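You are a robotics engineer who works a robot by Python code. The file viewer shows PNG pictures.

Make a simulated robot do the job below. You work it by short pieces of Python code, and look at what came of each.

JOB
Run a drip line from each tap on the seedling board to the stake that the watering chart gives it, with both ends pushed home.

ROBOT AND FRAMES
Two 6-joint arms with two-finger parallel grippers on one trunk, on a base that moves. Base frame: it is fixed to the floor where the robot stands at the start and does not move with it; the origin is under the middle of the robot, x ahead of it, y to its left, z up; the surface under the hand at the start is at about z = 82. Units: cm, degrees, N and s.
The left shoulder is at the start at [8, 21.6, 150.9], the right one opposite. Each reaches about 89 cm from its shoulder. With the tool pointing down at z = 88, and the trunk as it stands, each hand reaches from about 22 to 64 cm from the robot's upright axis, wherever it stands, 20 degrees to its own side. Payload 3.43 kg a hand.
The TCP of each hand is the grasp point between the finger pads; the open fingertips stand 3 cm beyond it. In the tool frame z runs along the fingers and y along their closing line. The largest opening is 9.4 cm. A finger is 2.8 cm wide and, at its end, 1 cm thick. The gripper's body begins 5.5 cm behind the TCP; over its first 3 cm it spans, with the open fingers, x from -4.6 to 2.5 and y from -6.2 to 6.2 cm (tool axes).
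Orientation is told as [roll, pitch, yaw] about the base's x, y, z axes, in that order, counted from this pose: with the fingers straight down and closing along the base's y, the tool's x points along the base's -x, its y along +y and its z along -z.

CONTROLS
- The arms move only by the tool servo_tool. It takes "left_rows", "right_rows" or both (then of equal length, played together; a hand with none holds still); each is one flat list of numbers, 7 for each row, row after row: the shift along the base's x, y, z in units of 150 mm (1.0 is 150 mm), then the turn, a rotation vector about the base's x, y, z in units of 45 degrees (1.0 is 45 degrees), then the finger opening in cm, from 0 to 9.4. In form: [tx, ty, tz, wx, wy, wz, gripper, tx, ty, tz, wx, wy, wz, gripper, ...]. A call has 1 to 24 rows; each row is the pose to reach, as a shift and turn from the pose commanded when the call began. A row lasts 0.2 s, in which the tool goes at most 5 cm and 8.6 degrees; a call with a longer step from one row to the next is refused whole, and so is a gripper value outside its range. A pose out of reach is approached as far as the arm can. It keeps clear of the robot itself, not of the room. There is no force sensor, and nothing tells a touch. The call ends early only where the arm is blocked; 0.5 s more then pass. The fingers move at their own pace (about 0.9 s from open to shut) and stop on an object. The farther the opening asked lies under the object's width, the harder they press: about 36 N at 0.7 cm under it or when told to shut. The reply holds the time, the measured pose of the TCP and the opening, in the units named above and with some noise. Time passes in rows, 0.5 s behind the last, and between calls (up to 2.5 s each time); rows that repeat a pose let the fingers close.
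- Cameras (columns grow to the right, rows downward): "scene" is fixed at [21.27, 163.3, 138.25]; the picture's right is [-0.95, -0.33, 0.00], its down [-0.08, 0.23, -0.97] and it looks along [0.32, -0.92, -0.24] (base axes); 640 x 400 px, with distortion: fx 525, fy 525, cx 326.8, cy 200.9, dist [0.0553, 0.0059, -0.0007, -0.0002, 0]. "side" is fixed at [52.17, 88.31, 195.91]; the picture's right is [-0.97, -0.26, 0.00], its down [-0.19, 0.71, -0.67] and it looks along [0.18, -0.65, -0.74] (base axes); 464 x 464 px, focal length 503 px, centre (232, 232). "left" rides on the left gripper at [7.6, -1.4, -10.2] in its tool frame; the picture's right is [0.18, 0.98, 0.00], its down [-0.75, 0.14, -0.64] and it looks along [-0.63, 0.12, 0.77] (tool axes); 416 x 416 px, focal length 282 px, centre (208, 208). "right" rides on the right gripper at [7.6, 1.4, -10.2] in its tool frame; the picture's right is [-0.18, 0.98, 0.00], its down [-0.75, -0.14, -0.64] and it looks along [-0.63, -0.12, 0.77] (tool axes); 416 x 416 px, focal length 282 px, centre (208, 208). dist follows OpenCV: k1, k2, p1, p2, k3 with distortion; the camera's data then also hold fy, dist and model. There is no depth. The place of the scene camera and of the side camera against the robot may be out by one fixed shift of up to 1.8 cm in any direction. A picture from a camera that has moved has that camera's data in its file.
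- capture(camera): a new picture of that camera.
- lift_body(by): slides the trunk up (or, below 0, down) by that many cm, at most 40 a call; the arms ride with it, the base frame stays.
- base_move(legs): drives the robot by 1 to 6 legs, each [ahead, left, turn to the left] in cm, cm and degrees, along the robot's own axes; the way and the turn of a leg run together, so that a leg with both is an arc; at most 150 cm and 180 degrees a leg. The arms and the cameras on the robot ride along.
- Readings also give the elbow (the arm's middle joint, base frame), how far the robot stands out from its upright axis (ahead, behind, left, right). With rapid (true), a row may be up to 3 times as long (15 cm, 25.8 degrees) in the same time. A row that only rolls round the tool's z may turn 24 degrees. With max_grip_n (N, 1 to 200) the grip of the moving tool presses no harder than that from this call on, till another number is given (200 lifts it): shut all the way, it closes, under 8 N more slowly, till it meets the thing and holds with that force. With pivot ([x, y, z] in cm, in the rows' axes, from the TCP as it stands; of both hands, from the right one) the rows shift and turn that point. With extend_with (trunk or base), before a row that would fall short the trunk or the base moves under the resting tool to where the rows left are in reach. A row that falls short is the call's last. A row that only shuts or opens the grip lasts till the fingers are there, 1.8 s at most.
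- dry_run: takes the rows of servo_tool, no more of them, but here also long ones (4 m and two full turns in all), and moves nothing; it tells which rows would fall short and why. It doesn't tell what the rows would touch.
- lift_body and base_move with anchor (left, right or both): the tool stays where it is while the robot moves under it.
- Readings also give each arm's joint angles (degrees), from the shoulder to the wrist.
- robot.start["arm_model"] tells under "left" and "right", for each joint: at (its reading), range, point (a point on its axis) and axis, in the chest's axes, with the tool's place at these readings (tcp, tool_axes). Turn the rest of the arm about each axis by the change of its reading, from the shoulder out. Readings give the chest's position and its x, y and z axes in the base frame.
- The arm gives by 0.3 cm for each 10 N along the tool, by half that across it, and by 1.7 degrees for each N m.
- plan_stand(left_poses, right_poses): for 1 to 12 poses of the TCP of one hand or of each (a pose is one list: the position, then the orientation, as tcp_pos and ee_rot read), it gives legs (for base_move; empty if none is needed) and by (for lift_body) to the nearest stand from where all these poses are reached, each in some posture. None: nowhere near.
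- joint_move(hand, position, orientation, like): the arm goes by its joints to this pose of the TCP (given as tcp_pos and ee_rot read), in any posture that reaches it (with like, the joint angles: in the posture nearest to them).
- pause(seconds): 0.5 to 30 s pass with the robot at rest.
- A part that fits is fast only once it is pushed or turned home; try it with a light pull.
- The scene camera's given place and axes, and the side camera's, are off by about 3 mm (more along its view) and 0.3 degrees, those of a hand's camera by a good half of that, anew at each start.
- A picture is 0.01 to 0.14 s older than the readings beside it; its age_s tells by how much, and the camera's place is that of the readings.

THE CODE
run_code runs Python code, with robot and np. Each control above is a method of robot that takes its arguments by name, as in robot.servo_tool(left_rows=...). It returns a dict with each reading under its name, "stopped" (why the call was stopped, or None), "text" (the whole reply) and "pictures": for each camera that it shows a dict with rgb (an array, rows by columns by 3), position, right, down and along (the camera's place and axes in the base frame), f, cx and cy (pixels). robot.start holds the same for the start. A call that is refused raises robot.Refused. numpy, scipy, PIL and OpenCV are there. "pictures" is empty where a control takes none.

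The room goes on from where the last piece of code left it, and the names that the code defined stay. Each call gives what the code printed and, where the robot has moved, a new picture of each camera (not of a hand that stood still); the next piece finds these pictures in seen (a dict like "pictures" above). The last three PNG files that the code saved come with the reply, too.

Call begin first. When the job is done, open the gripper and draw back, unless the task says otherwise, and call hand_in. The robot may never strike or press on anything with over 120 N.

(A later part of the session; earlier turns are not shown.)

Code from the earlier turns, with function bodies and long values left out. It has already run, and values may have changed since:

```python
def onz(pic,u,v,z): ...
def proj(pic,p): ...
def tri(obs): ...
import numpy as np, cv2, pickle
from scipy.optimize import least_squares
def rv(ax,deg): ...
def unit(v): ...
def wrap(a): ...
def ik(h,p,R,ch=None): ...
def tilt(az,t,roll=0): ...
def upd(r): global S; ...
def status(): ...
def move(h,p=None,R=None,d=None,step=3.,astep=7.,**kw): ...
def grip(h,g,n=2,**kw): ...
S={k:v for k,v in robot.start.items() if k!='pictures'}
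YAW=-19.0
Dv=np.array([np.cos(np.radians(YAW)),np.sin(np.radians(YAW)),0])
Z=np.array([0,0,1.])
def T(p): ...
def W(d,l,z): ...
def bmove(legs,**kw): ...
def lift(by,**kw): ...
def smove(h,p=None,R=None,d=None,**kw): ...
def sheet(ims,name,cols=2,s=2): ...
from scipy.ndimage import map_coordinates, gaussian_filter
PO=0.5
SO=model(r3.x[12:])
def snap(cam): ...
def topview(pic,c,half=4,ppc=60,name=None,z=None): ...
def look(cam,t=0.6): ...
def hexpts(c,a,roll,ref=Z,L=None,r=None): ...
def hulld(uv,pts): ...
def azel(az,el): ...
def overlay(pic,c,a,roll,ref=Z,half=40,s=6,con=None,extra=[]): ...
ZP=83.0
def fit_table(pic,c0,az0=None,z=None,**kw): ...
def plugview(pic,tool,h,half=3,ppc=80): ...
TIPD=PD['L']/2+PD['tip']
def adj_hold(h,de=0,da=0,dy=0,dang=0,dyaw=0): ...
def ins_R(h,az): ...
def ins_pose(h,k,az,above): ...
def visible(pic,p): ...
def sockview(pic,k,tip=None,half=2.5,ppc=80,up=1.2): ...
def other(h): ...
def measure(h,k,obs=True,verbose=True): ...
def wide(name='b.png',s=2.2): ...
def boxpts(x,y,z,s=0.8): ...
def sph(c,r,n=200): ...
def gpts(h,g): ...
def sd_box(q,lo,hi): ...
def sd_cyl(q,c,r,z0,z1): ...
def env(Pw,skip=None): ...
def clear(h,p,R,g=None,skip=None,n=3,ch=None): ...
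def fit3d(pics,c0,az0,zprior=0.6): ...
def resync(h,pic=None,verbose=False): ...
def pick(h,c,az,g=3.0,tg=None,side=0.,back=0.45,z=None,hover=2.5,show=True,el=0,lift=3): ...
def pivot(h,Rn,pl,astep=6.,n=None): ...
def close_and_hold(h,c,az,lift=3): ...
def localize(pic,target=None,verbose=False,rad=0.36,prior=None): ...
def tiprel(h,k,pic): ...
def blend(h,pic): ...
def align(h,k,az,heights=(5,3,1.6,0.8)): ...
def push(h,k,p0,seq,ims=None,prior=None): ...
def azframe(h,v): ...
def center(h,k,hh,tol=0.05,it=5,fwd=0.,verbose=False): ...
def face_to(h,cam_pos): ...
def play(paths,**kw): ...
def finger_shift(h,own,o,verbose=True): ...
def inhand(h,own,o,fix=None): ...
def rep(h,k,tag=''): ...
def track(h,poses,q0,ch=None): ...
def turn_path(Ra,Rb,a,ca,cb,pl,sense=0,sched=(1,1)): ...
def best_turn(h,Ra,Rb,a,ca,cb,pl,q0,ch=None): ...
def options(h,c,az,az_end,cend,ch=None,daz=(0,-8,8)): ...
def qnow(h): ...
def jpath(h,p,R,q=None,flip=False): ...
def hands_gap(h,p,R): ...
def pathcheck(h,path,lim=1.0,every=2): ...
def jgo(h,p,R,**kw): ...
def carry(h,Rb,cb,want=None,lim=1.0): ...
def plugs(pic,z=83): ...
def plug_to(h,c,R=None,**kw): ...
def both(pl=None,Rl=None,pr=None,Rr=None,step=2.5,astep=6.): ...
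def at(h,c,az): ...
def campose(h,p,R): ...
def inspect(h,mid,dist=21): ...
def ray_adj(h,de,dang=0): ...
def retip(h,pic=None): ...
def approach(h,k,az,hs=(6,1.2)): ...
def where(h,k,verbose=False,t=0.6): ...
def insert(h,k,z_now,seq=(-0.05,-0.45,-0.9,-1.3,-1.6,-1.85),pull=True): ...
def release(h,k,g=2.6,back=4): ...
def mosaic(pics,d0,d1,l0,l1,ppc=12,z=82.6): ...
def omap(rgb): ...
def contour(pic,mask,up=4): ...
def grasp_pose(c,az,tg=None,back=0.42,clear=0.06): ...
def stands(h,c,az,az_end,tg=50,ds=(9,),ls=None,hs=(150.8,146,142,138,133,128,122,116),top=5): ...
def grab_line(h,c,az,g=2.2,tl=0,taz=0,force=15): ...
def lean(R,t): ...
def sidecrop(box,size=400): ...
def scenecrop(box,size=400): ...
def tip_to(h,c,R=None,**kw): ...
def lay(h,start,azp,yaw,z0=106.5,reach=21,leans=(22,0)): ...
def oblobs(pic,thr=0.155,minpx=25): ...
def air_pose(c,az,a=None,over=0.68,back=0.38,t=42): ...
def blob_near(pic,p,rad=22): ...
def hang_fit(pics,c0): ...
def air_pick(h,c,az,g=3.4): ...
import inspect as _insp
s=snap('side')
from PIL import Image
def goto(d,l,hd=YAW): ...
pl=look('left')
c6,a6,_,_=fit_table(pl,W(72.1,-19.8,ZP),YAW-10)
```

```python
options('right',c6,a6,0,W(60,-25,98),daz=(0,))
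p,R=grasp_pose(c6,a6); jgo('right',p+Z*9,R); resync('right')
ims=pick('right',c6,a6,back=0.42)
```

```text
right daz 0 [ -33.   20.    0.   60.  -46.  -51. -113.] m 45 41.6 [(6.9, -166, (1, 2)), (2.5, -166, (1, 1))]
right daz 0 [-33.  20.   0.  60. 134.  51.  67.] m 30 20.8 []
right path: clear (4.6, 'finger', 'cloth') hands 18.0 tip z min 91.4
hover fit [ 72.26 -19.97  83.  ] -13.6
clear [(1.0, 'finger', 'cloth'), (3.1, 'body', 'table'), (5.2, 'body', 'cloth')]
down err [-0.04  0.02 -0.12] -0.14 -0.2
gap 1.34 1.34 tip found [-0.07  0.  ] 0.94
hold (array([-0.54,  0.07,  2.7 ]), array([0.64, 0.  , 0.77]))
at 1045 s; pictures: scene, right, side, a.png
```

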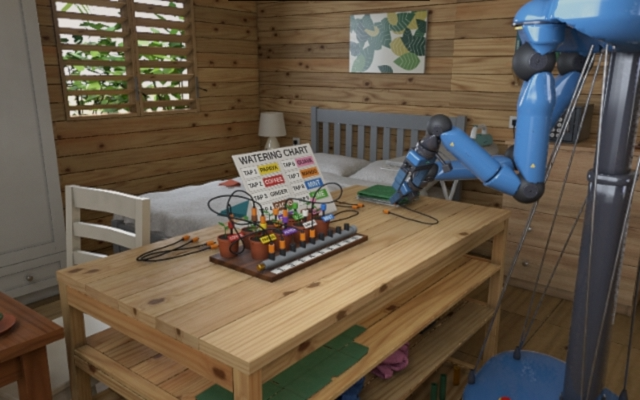

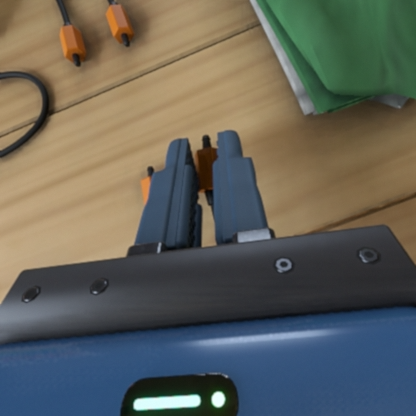

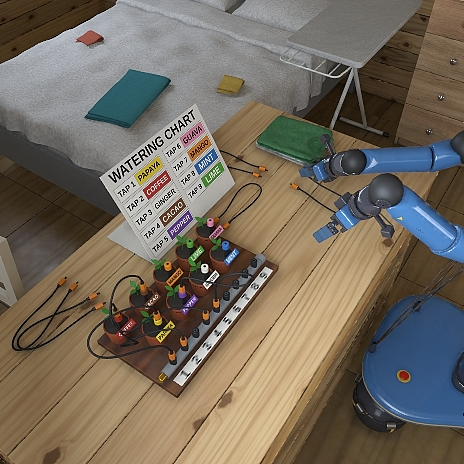

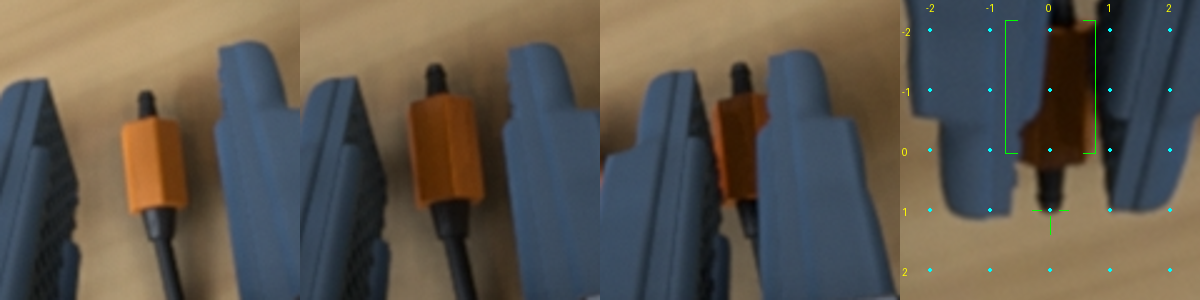

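```python
adj_hold('right',dang=-2)
smove('right',d=Z*9-Dv*3,step=2)
carry('right',ins_R('right',0),W(60,-25,98))
lift(10); resync('left'); resync('right'); status()
wide('w.png')
for az in (0,20,45):
  for tl in (22,30):
    R=rv(azel(YAW+az+90,0),-tl)@ins_R('right',az)
    for d,l in ((50,-39),(50,-30),(50,-22)):
        ch=(W(-2,-19.4,150.5),rv(Z,YAW))
        print(az,tl,d,l,[(np.round(q).tolist(),round(m)) for q,m in ik('right',W(d,l,134),R,ch) if q[5]<0])
```

```text
[(5.1, -166, (1, 2)), (1.2, -166, (1, 1)), (-0.8, -166, (2, 1))]
right path: clear (8.5, 'finger', 'cloth') hands 17.4 tip z min 94.3
left [ 49.34  -4.   114.01] [  0.3 -30.  -29. ] gap 9.36 q [  29.2   -8.8    0.   138.9   18.8 -105.   -29.9] err [-0.04  0.09  0.02] 0.15
right [ 46.51 -42.66 109.74] [  0.  -41.9 -18.9] gap 1.33 q [-29.7  -2.3   0.  118.8 -19.3 -79.1  26.4] err [ 0.09 -0.1  -0.03] 0.04
chest [1.25, -20.96, 150.45] base [1.32, -21.01, -19.4] t 1064.0
0 22 50 -39 [([-4.0, 9.0, 0.0, 147.0, -4.0, -92.0, 2.0], 0)]
0 22 50 -30 [([-23.0, 12.0, 0.0, 143.0, -21.0, -93.0, 10.0], 4)]
0 22 50 -22 [([-37.0, 16.0, 0.0, 136.0, -32.0, -93.0, 16.0], 11)]
0 30 50 -39 [([-5.0, 3.0, 0.0, 147.0, -4.0, -78.0, 2.0], 0)]
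0 30 50 -30 [([-24.0, 6.0, 0.0, 143.0, -23.0, -80.0, 12.0], 4)]
0 30 50 -22 [([-38.0, 11.0, 0.0, 136.0, -36.0, -81.0, 20.0], 11)]
20 22 50 -39 [([9.0, 11.0, 0.0, 145.0, 26.0, -94.0, -12.0], 2)]
20 22 50 -30 [([-10.0, 11.0, 0.0, 144.0, 9.0, -92.0, -4.0], 3)]
20 22 50 -22 [([-25.0, 14.0, 0.0, 140.0, -5.0, -90.0, 2.0], 7)]
20 30 50 -39 [([10.0, 5.0, 0.0, 145.0, 29.0, -82.0, -15.0], 2)]
20 30 50 -30 [([-9.0, 5.0, 0.0, 145.0, 10.0, -78.0, -5.0], 2)]
20 30 50 -22 [([-26.0, 8.0, 0.0, 140.0, -5.0, -77.0, 3.0], 7)]
45 22 50 -39 [([20.0, 17.0, 0.0, 134.0, 56.0, -101.0, -27.0], 13)]
45 22 50 -30 [([4.0, 15.0, 0.0, 137.0, 43.0, -97.0, -20.0], 10)]
45 22 50 -22 [([-11.0, 16.0, 0.0, 136.0, 30.0, -92.0, -15.0], 11)]
45 30 50 -39 [([21.0, 13.0, 0.0, 133.0, 61.0, -93.0, -31.0], 14)]
45 30 50 -30 [([5.0, 10.0, 0.0, 137.0, 47.0, -86.0, -25.0], 10)]
45 30 50 -22 [([-10.0, 11.0, 0.0, 137.0, 34.0, -81.0, -18.0], 10)]
at 1064 s; pictures: scene, right, left, side, w.png
```

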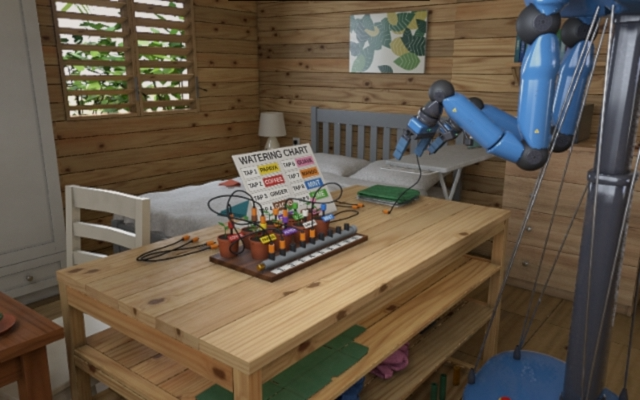

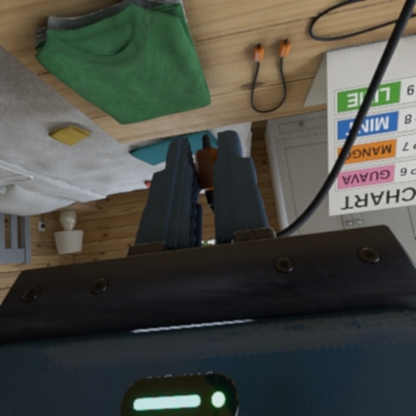

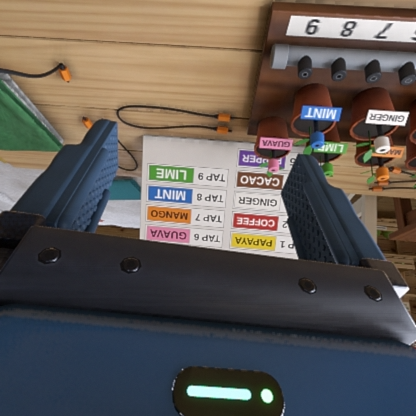

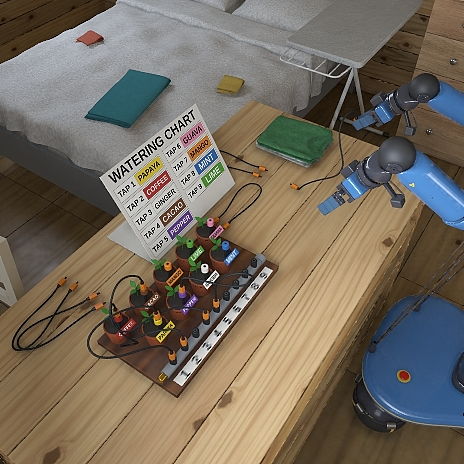

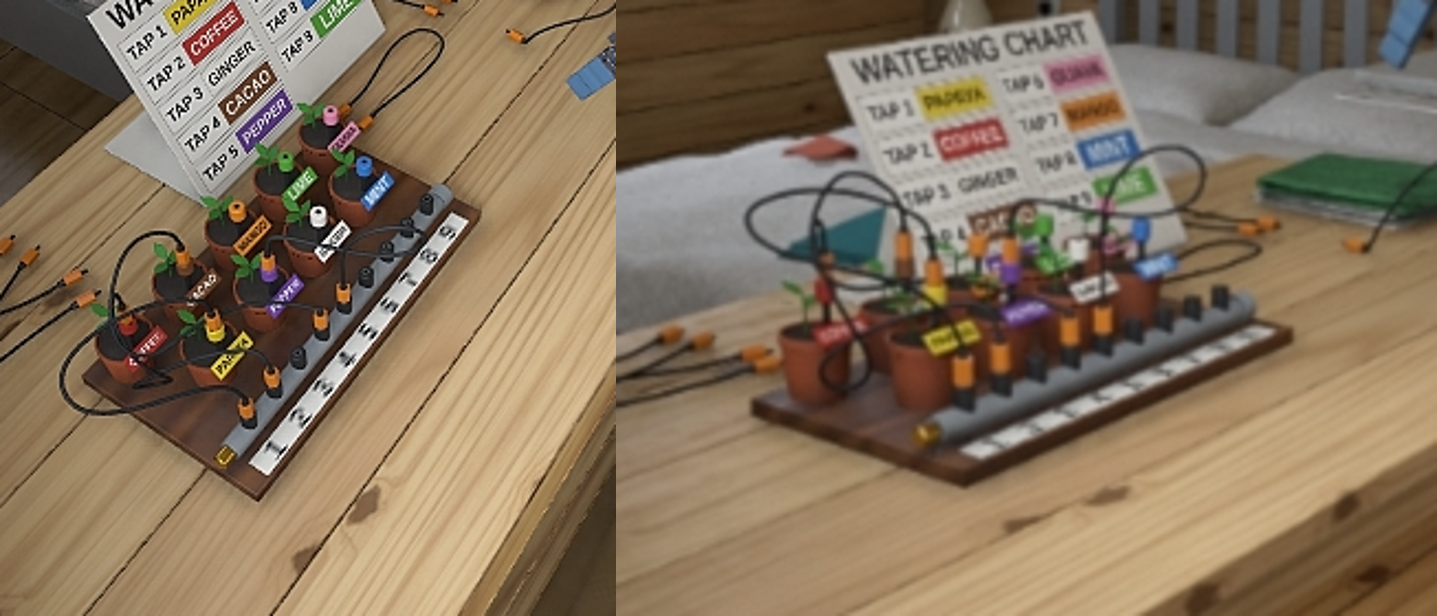

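```python
def flat(h,az,tl=22): return rv(azel(YAW+az+90,0),-tl)@ins_R(h,az)
smove('right',W(62,-28,118),flat('right',15,12),step=2)
goto(-2,-19.4)
smove('right',W(54,-29,134),flat('right',35),step=2)
both(W(36,0,101),tilt(YAW-15,42,0),None,None)
upd(robot.pause(seconds=2)); pl=look('left'); print(plugs(pl,93)); status()
sheet([Image.fromarray(pl['rgb']).rotate(180)],'a.png',1,2)
```

```text
base [-8.32, -17.82, -18.7] [ -2.07 -19.56   0.  ]
resync left [ 0.45 -0.15 -0.19] 0.22
resync right [ 0.52 -0.06 -0.29] 0.31
[([42.4, 11.0, 93.0], 180), ([48.6, 10.6, 93.0], 187), ([55.2, -7.8, 93.0], 35), ([55.2, -5.8, 93.0], 30), ([53.7, 17.8, 93.0], 337), ([65.7, -33.2, 93.0], 209), ([58.0, 17.0, 93.0], 128), ([60.0, 15.7, 93.0], 75), ([60.2, 13.6, 93.0], 95), ([111.9, -40.0, 93.0], 68), ([198.6, -82.9, 93.0], 114), ([164.9, -0.2, 93.0], 392), ([229.1, -31.2, 93.0], 308)]
left [ 34.08 -11.64 100.97] [  0.  -41.7 -33.8] gap 9.36 q [  4.9 -30.4   0.  125.   15.7 -55.6 -24. ] err [ 0.04  0.08 -0.03] 0.36
right [ 41.54 -45.06 134.05] [  0.4 -64.1  15.8] gap 1.35 q [ -2.4  17.    0.  134.1  29.1 -90.8 -15. ] err [-0.08 -0.06  0.05] 0.25
chest [-8.1, -17.75, 150.56] base [-8.3, -17.82, -18.7] t 1076.8
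at 1077 s; pictures: scene, right, left, side, a.png
```

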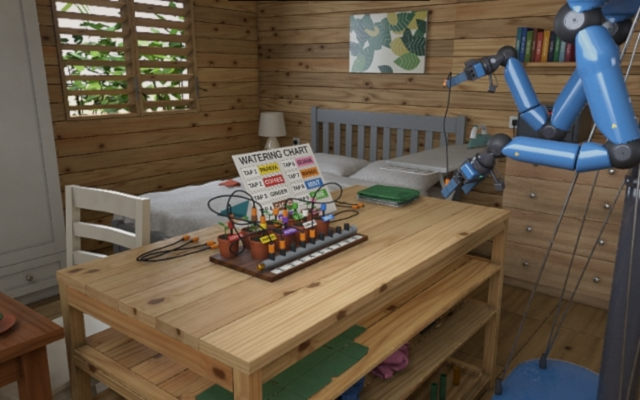

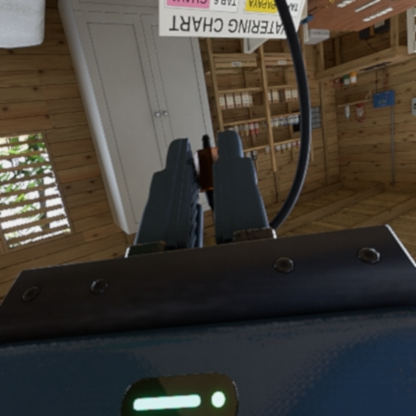

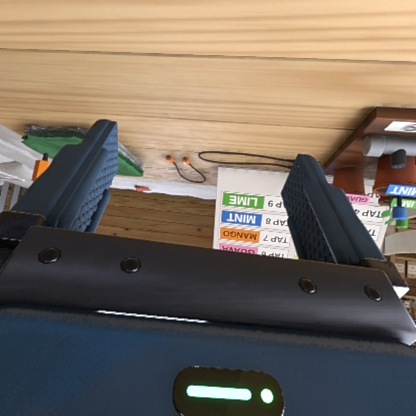

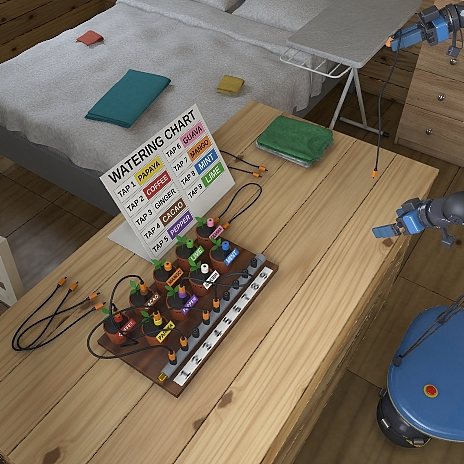

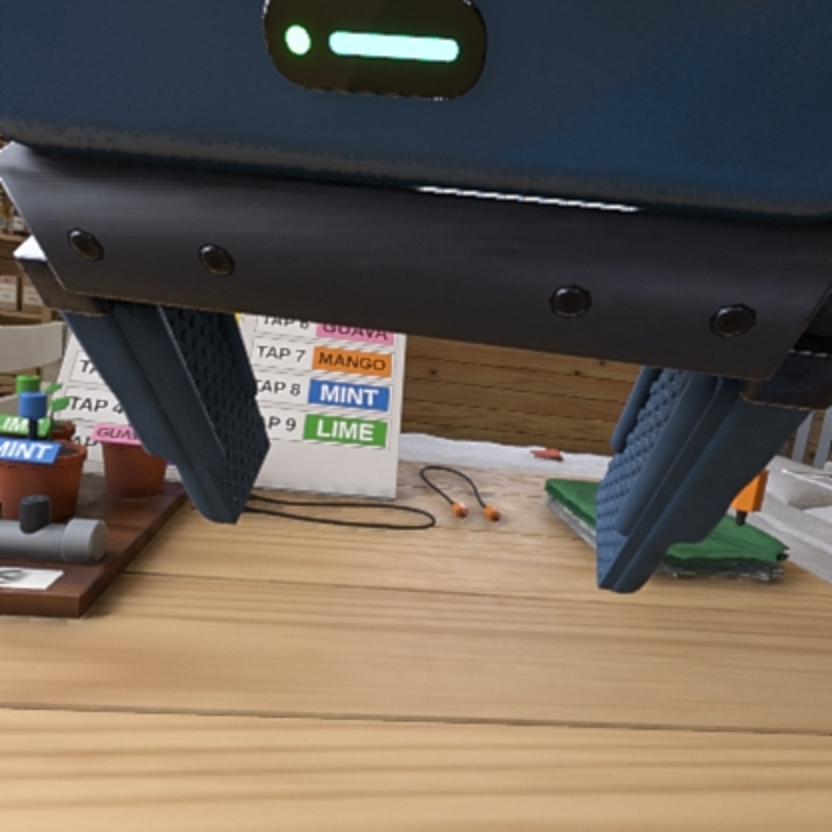

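```python
sd=snap('side'); c0,e=tri([(sd,375.5,173.5),(pl,42,168)]); print(T(c0),e)
for az in (0,-15,-30,-45):
    p,R,_=air_pose(c0,az); print(az,[(np.round(q).tolist(),round(m)) for q,m in ik('left',p,R) if q[5]<0])
```

```text
[ 48.95 -18.77  96.84] [array([ 1.1, -1.1]), array([ 4.4, -2.2])]
0 [([-38.0, -3.0, 0.0, 98.0, -27.0, -63.0, 43.0], 49)]
-15 [([-32.0, -6.0, 0.0, 102.0, -13.0, -56.0, 20.0], 45)]
-30 [([-24.0, -6.0, 0.0, 102.0, 5.0, -54.0, -7.0], 45)]
-45 [([-17.0, -4.0, 0.0, 100.0, 22.0, -59.0, -33.0], 47)]
at 1077 s; pictures: none, as the robot has not moved
```

```python
def air_views(h,c0,az,offs=((-11,3,0),(-9,0,2),(-7,-2,1),(-5.5,1.5,0.5))):
    f=azel(YAW+az,0); l=azel(YAW+az+90,0); pics=[]; c=np.array(c0)
    for o in offs:
        p,R,_=air_pose(c,az); smove(h,p+f*o[0]+l*o[1]+Z*o[2],R,step=2); x=look(h,0.8); pics.append(x)
        b=blob_near(x,c); print(np.round(b[:3]),np.round(proj(x,c)))
        if len(pics)>=2:
            c1,e=tri([(x,*blob_near(x,c)[:2]) for x in pics]); print(T(c1),np.round(e,1).tolist())
            if np.linalg.norm(c1-c)<4 and np.abs(e).max()<3: c=c1
    return pics,c
pics,c=air_views('left',c0,-10,offs=((-12,2,1),(-11,-2,2)))
sheet([Image.fromarray(x['rgb']).rotate(180) for x in pics],'a.png',2,1.5)
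```

```text
[165. 198. 364.] [170. 191.]
[209. 191. 336.] [215. 186.]
[ 49.32 -19.28  97.45] [[-0.2, -1.2], [0.2, 1.2]]
at 1083 s; pictures: scene, left, side, a.png
```

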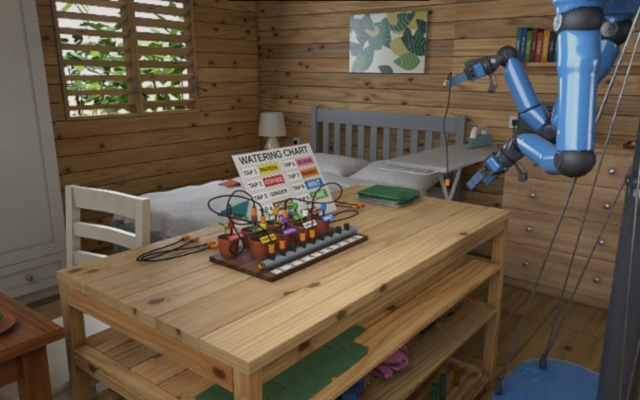

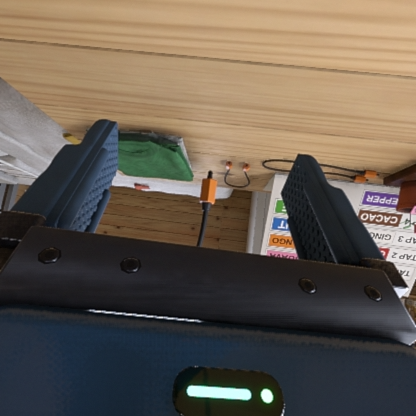

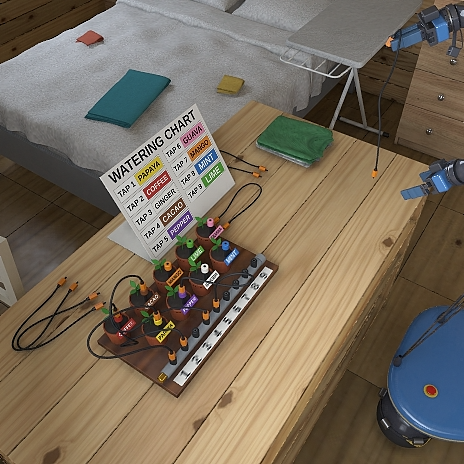

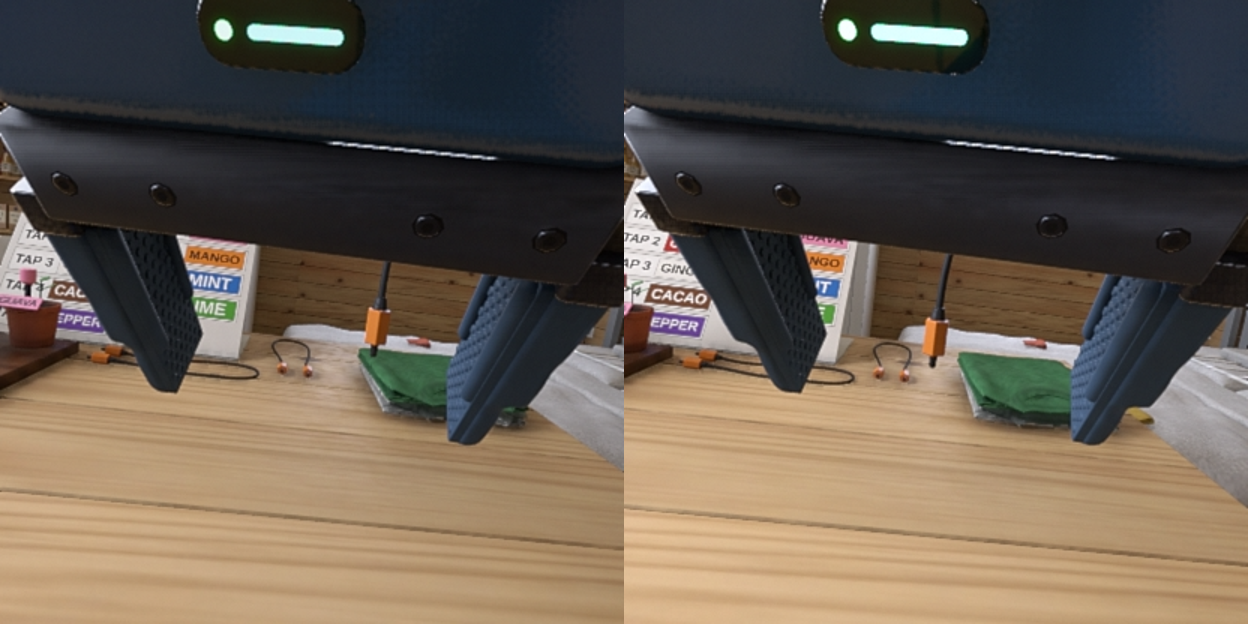

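```python
p2,c=air_views('left',c,-50,offs=((-6,0,2),))
p3,c=air_views('left',c,-25,offs=((-5,0,1.5),))
p4,c=air_views('left',c,0,offs=((-5,0,1.5),))
P=p2+p3+p4
c,t=hang_fit(P+pics,c); c,t=hang_fit(P,c)
sheet([Image.fromarray(x['rgb']).crop((150,110,270,230)).resize((300,300),Image.BICUBIC) for x in P],'a.png',3,1)
```

```text
[196. 166. 594.] [195. 166.]
[198. 167. 577.] [198. 168.]
[201. 167. 729.] [199. 170.]
centre [ 49.28 -19.24  97.4 ] [array([-0.8, -0.7]), array([0.6, 0.1]), array([-1.4,  2. ]), array([ 0.2, -1.7]), array([0.7, 0.7])] tip [ 49.42 -19.39  95.43] [array([-0.2, -0.2]), array([ 0.7, -1.2]), array([-0.6,  1.3]), array([-0.5, -0.9]), array([0.3, 1. ])] len 1.98
centre [ 49.27 -19.21  97.37] [array([-0.5, -1.2]), array([ 1. , -0.4]), array([-1. ,  1.6])] tip [ 49.43 -19.39  95.44] [array([-0.4, -0.2]), array([ 0.7, -1.1]), array([-0.7,  1.3])] len 1.94
at 1093 s; pictures: scene, left, side, a.png
```

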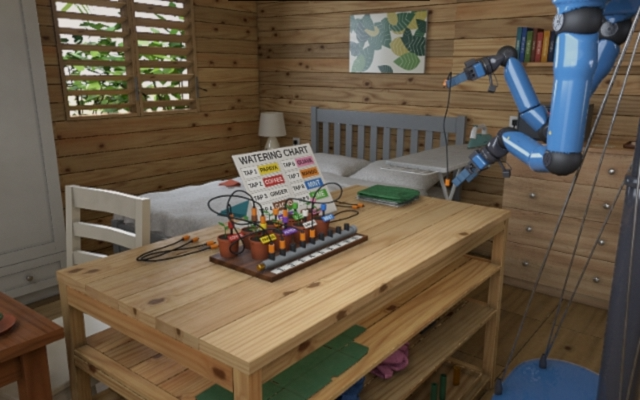

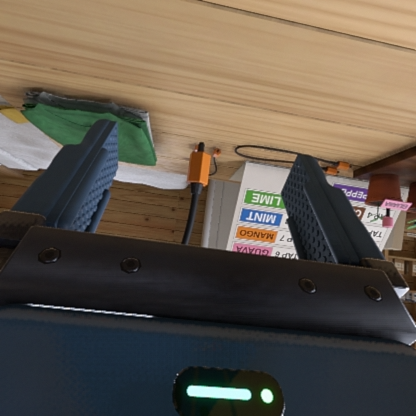

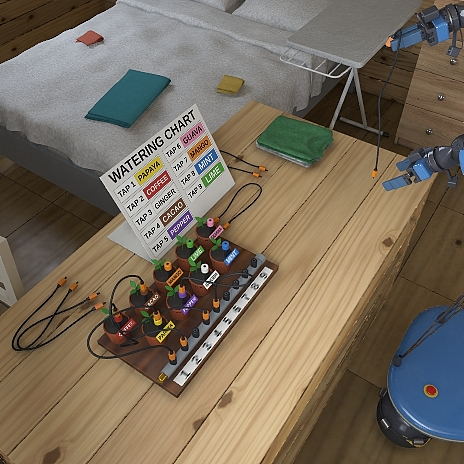

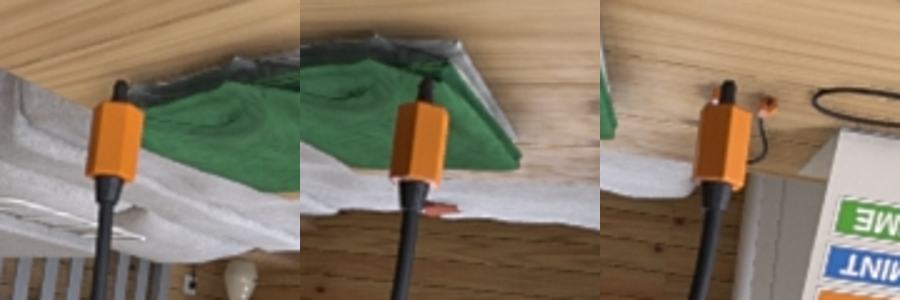

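```python
print(TIPD)
def fit_hang(pics,c0,a0):
    cns=[contour(x,blob_near(x,c0)[3]) for x in pics]
    def rs(x):
        a=unit([x[3],x[4],-1]); return np.concatenate([hulld(proj(p,hexpts(x[:3],a,x[5],Dv)),cn) for p,cn in zip(pics,cns)])
    r=min((least_squares(rs,np.r_[c0,a0[:2],r0],loss='cauchy',f_scale=.5) for r0 in (0,15,30,45)),key=lambda r:r.cost)
    return r.x[:3],unit([r.x[3],r.x[4],-1]),r.x[5],r.cost
cc,aa,ro,cost=fit_hang(P,c,unit(t-c)); print(T(cc),T(aa),ro,cost)
```

```text
2.05
[ 49.3  -19.27  97.4 ] [-0.15  0.01 -0.99] 18.13504517134951 77.2172858057519
at 1093 s; pictures: none, as the robot has not moved
```

```python
def dark_center(pic,p,a,half=0.6):
    v=unit(p-pic['position']); e=unit(np.cross(a,v)); s=np.linspace(-half,half,49); vals=0
    for k in (-0.1,0,0.1):
        uv=proj(pic,p+a*k+s[:,None]*e); vals=vals+map_coordinates(pic['rgb'][...,0].astype(float),[uv[:,1]-PO,uv[:,0]-PO],order=3)/3
    g=np.gradient(gaussian_filter(vals,1)); i=g.argmin(); j=g.argmax(); return p+e*(s[i]+s[j])/2,s[j]-s[i]
def axis_fit(pics,c,a):
    N=[]
    for x in pics:
        p1,w1=dark_center(x,c+a*1.6,a); p2,w2=dark_center(x,c-a*1.7,a,0.7); n=unit(np.cross(p1-x['position'],p2-x['position'])); N.append(n); print(round(w1,2),round(w2,2),round(np.degrees(np.arcsin(n[2])),1))
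    N=np.array(N); xy=np.linalg.lstsq(N[:,:2],N[:,2],rcond=None)[0]; return unit(np.r_[xy,-1])
a=axis_fit(P,c,-Z); print(T(a))
a=axis_fit(P+pics,c,-Z); print(T(a))
```

```text
0.42 0.79 0.5
0.4 0.79 0.9
0.43 0.5 -0.9
[-0.03  0.01 -1.  ]
0.42 0.79 0.5
0.4 0.79 0.9
0.43 0.5 -0.9
0.4 0.5 -2.0
0.4 0.5 -1.8
[-0.04  0.02 -1.  ]
at 1093 s; pictures: none, as the robot has not moved
```

```python
ims=air_pick('left',c,-10); sheet(ims,'a.png',3,1)
```

```text
hands 15.746473252733605 [(16.8, 'cam', 'table'), (19.2, 'body', 'table'), (22.2, 'wrist', 'table')]
tip off [-0.   -0.15  0.17] score 1.22 fwd 0.05
left own tip [0.03 0.  ] 1.2
gap 1.44 1.44
(array([-0.64, -0.02,  2.83]), array([0.67, 0.  , 0.74]))
at 1105 s; pictures: scene, left, side, a.png
```

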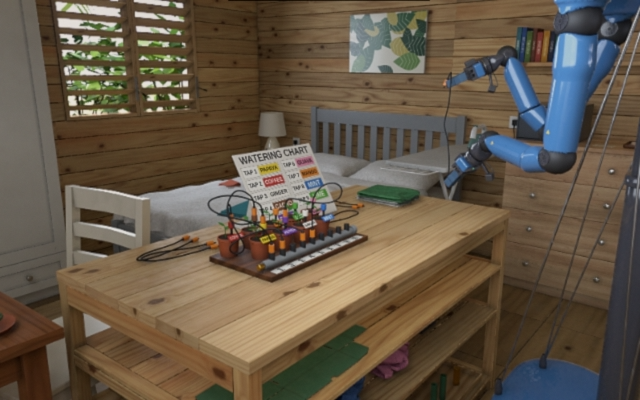

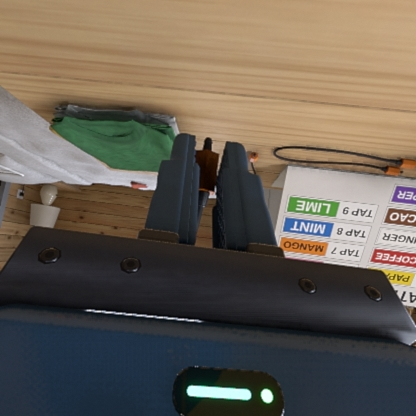

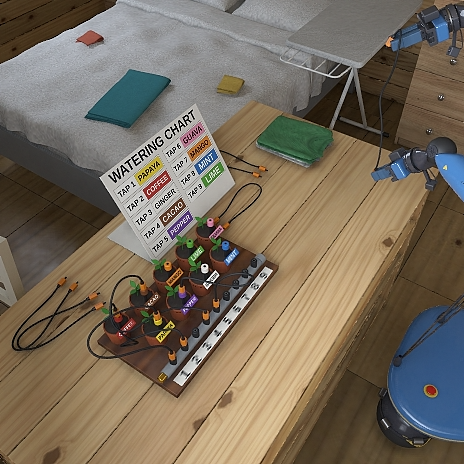

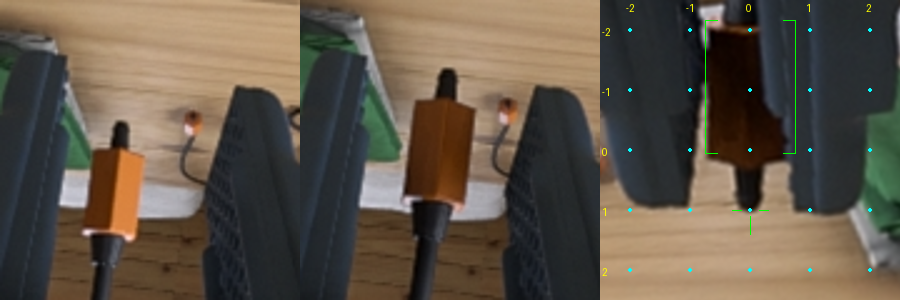

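```python
pl_,Rl_=at('left',W(48,-10,97),-10); both(pl_,Rl_,W(52,-32,122),flat('right',35,12))
pr_,Rr_=at('right',W(50,-33,97),35); both(None,None,pr_,Rr_)
im1,own,ob=inspect('left',W(46,-15.5,90.5)); o1=ob
im2,own2,ob2=inspect('right',W(46,-23.5,90.5))
sheet([im1,im2],'a.png',2,1)
```

```text
obs tip [-0.07 -0.02] 1.08 e in tool [-0.74  0.    0.67]
finger edges: end -0.11 +x side 0.17
finger shift along e,a -0.2 0.03
obs tip [-0.25  0.1 ] 0.92 e in tool [ 0.74  0.   -0.67]
finger edges: end 0.15 +x side 0.07
finger shift along e,a 0.05 0.16
at 1117 s; pictures: scene, right, left, side, a.png
```

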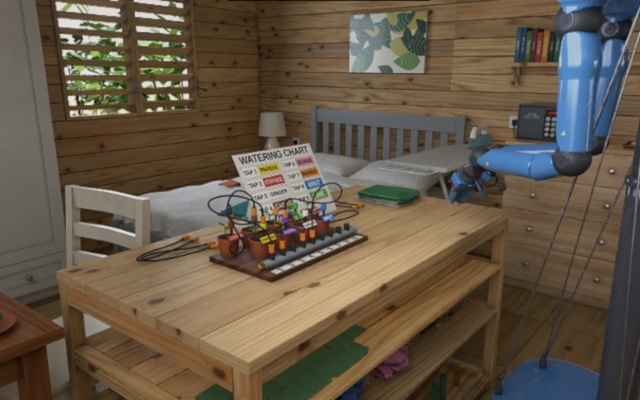

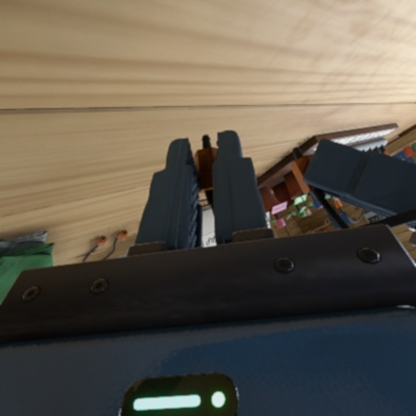

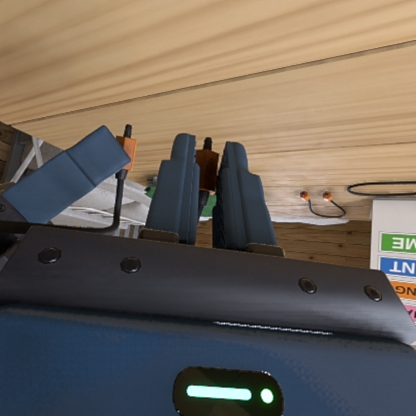

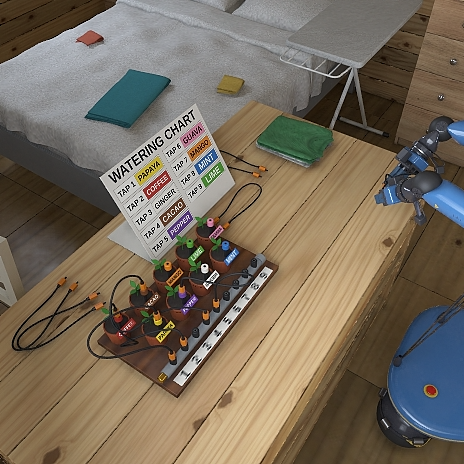

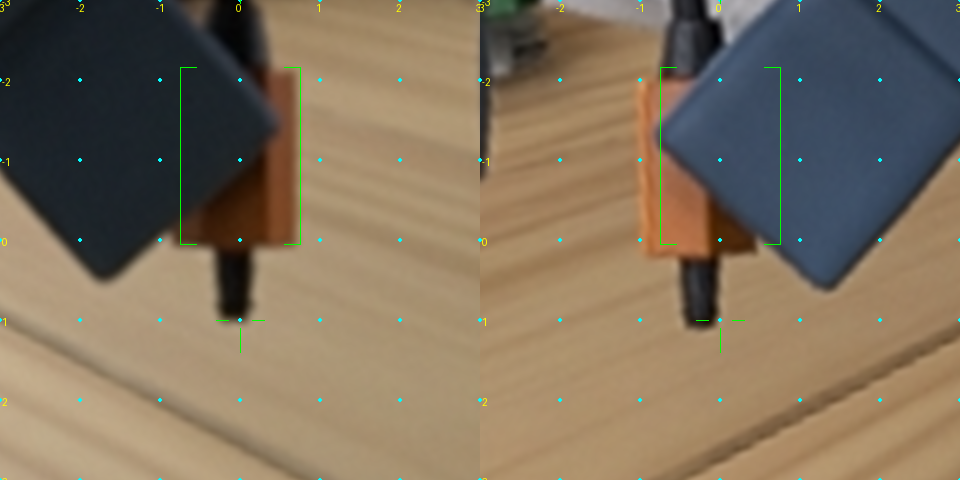

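```python
ray_adj('left',0.06); ray_adj('right',0.10,-1.5)
def stage(dl=14,dr=-12,zl=99,zr=100,azl=0,azr=40,d=44):
    b=T(np.r_[S['robot x, y, heading'][:2],0]); dd=b[0]+2
    both(*at('left',W(d+dd,b[1]+dl,zl),azl),*at('right',W(d+dd,b[1]+dr,zr),azr))
stage()
goto(8.3,36); status()
pl_,Rl_=at('left',W(60,49.8,97),0); pr_,Rr_=at('right',W(55,26,100),40); both(pl_,Rl_,pr_,Rr_)
wide('w.png'); pl=look('left'); sheet([Image.fromarray(pl['rgb']).rotate(180)],'a.png',1,2)
```

```text
left hold (array([-0.67, -0.02,  2.89]), array([0.67, 0.  , 0.74]))
right hold (array([-0.68,  0.07,  2.88]), array([0.69, 0.  , 0.73]))
base [19.4, 31.28, -18.9] [ 8.16 35.89  0.  ]
left [ 65.13  30.   100.82] [ -0.2 -41.8 -19. ] gap 1.44 q [-19.6 -20.3   0.  118.5 -15.1 -59.   22.9] err [ 0.09  0.01 -0.01] 0.1
right [ 56.66   3.54 101.72] [  0.2 -43.5  20.6] gap 1.25 q [  3.3 -16.4   0.  116.5  30.6 -68.6 -46.5] err [-0.07 -0.07 -0.02] 0.06
chest [19.64, 31.19, 150.4] base [19.44, 31.27, -18.9] t 1125.2
at 1128 s; pictures: scene, right, left, side, w.png, a.png
```

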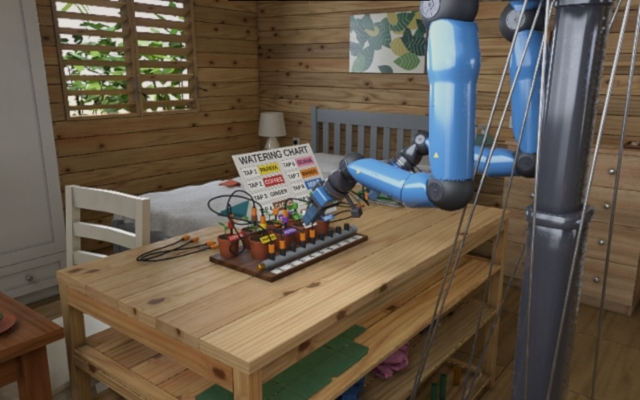

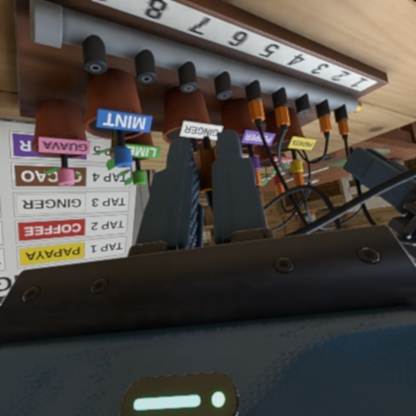

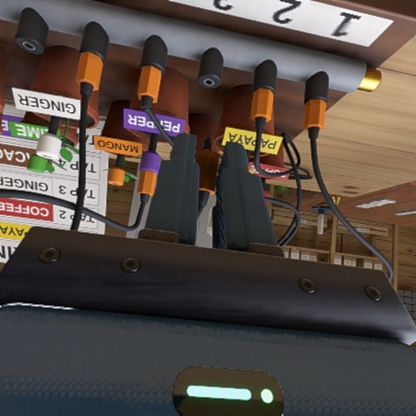

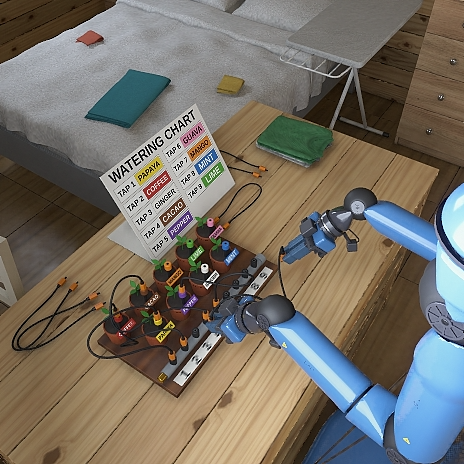

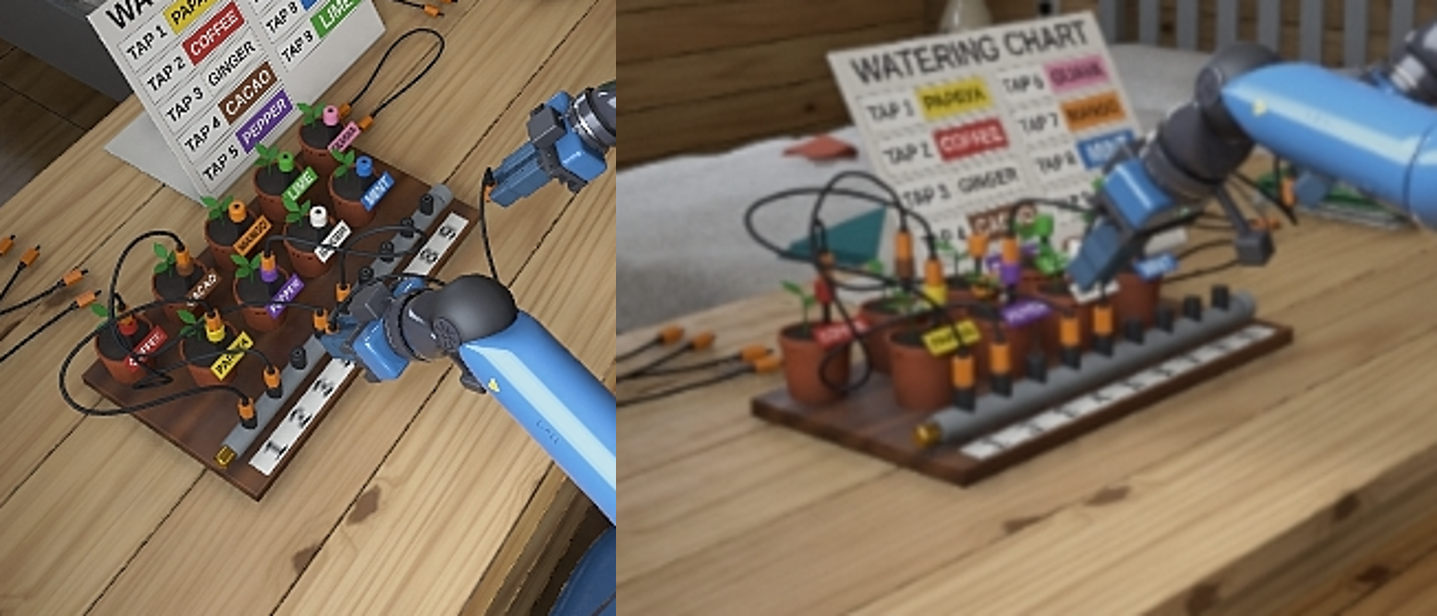

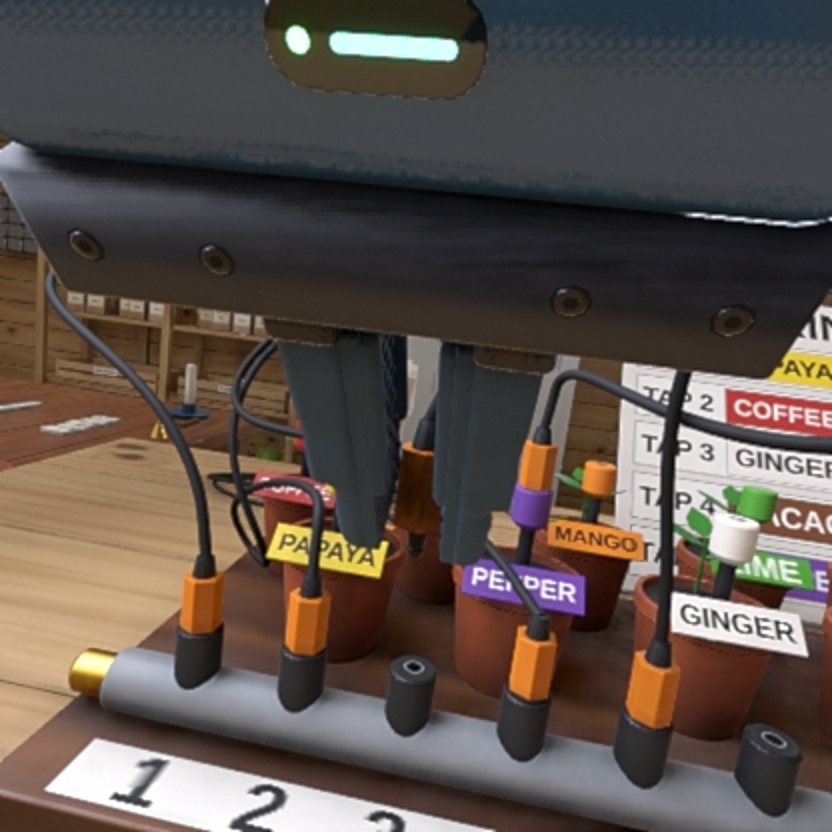

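```python
p,R=ins_pose('left',3,0,2.0); print(clear('left',p-Dv*4,R))
smove('left',p-Dv*4,R,step=2); resync('left'); smove('left',p,R,step=1.2)
ims=approach('left',3,0,hs=(2.0,1.2)); sheet(ims,'a.png',3,1)
```

```text
[(4.2, 'finger', 2), (4.2, 'finger', 4), (4.9, 'finger', 3)]
reach [-13.  -1.   0.  82. -14. -40.  20.] 65 clear [(1.3, 'finger', 'pipe'), (1.3, 'finger', 2), (1.3, 'finger', 4)] hands 17.9
 fwd,left,up [0.03 0.1  1.17] [3]
 fwd,left,up [ 0.12 -0.04  0.35] [3]
 fwd,left,up [-0.04 -0.02  0.44] [3]
at 1140 s; pictures: scene, left, side, a.png
```

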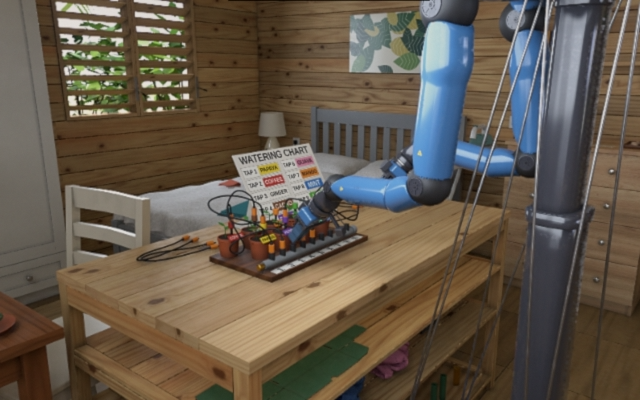

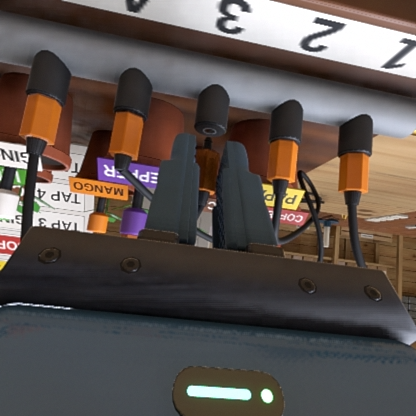

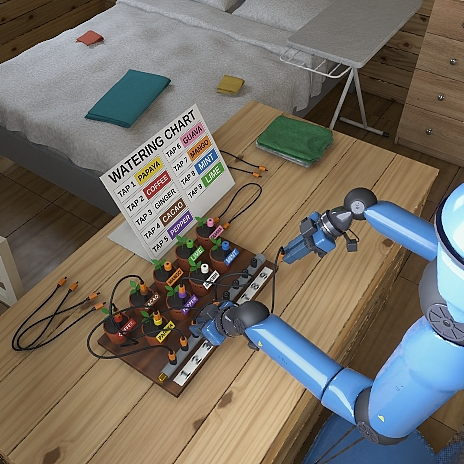

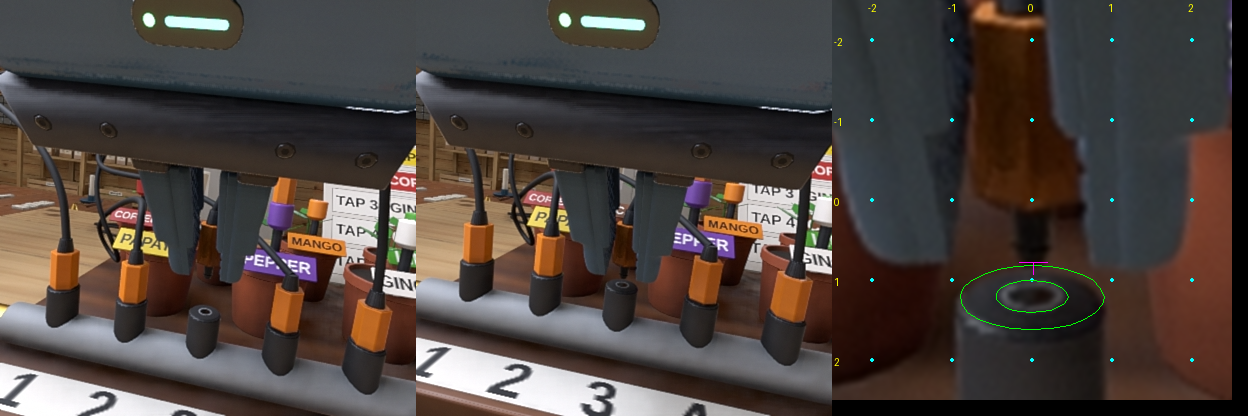

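```python
ok,zc,ims=insert('left',3,0.42); print(ok,zc); sheet(ims,'a.png',6,1)
```

```text
-0.05 [ 0.01 -0.1  -0.13] [] ang 0.18 gap 1.44
-0.45 [ 0.03 -0.06 -0.18] [] ang 0.48 gap 1.44
-0.9 [-0.02  0.02 -0.51] [] ang 0.72 gap 1.44
-1.3 [ 0.01 -0.03 -0.89] [] ang 0.75 gap 1.44
-1.6 [-0.02 -0.06 -0.92] [] ang 0.97 gap 1.44
-1.85 [ 0.04 -0.01 -0.89] [] ang 1.21 gap 1.44
pull [-0.01  0.1  -1.01]
True -1.0
at 1153 s; pictures: scene, left, side, a.png
```

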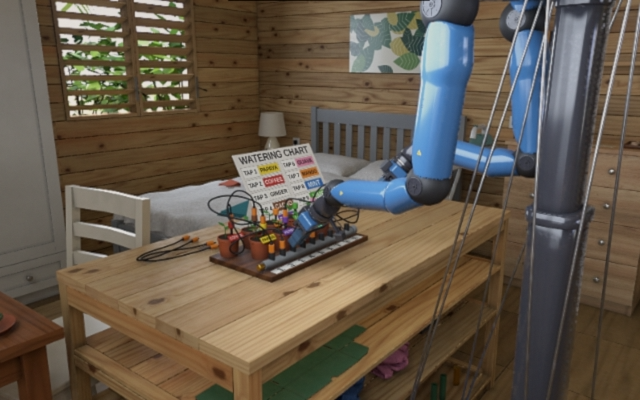

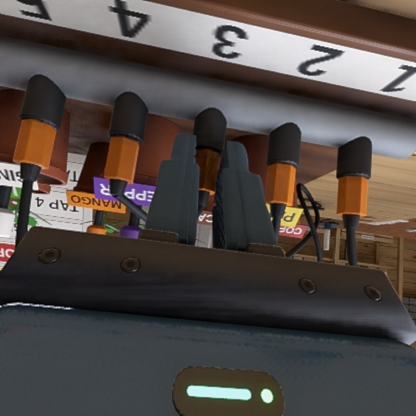

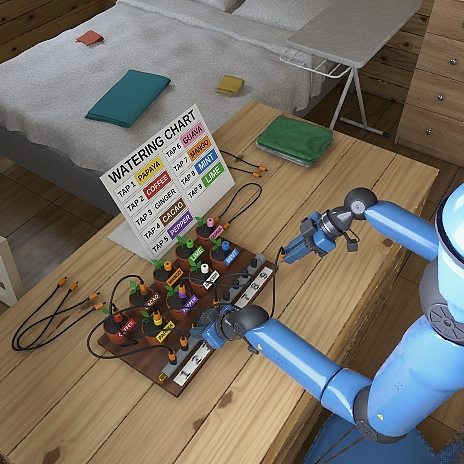

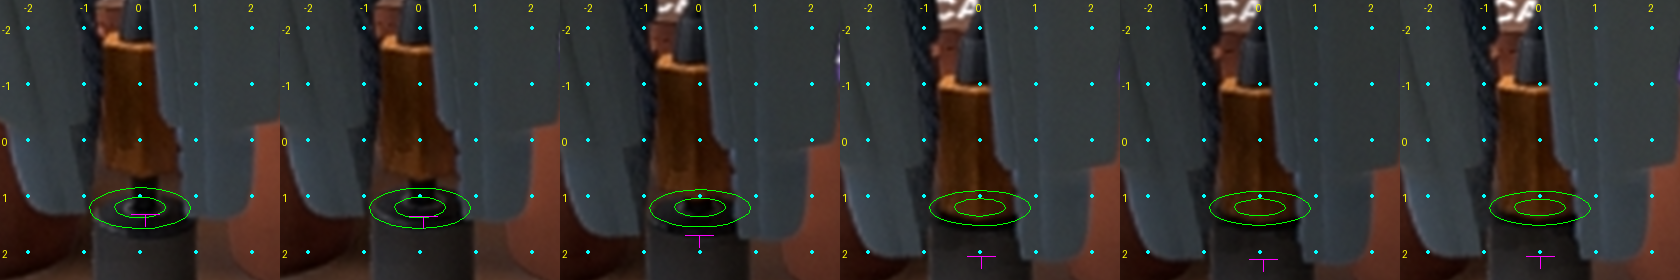

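```python
im=release('left',3)
smove('left',d=-Dv*6+Z*2,step=2)
smove('left',W(52,64,100),tilt(YAW-30,42,0),step=2.5)
pl=look('left'); pr=snap('right')
sheet([Image.fromarray(pl['rgb']).rotate(180).resize((624,624),Image.BICUBIC),Image.fromarray(pr['rgb']).rotate(180).resize((624,624),Image.BICUBIC),im],'a.png',3,1); wide('w.png',2.6)
```

```text
at 1159 s; pictures: scene, left, side, a.png, w.png
```

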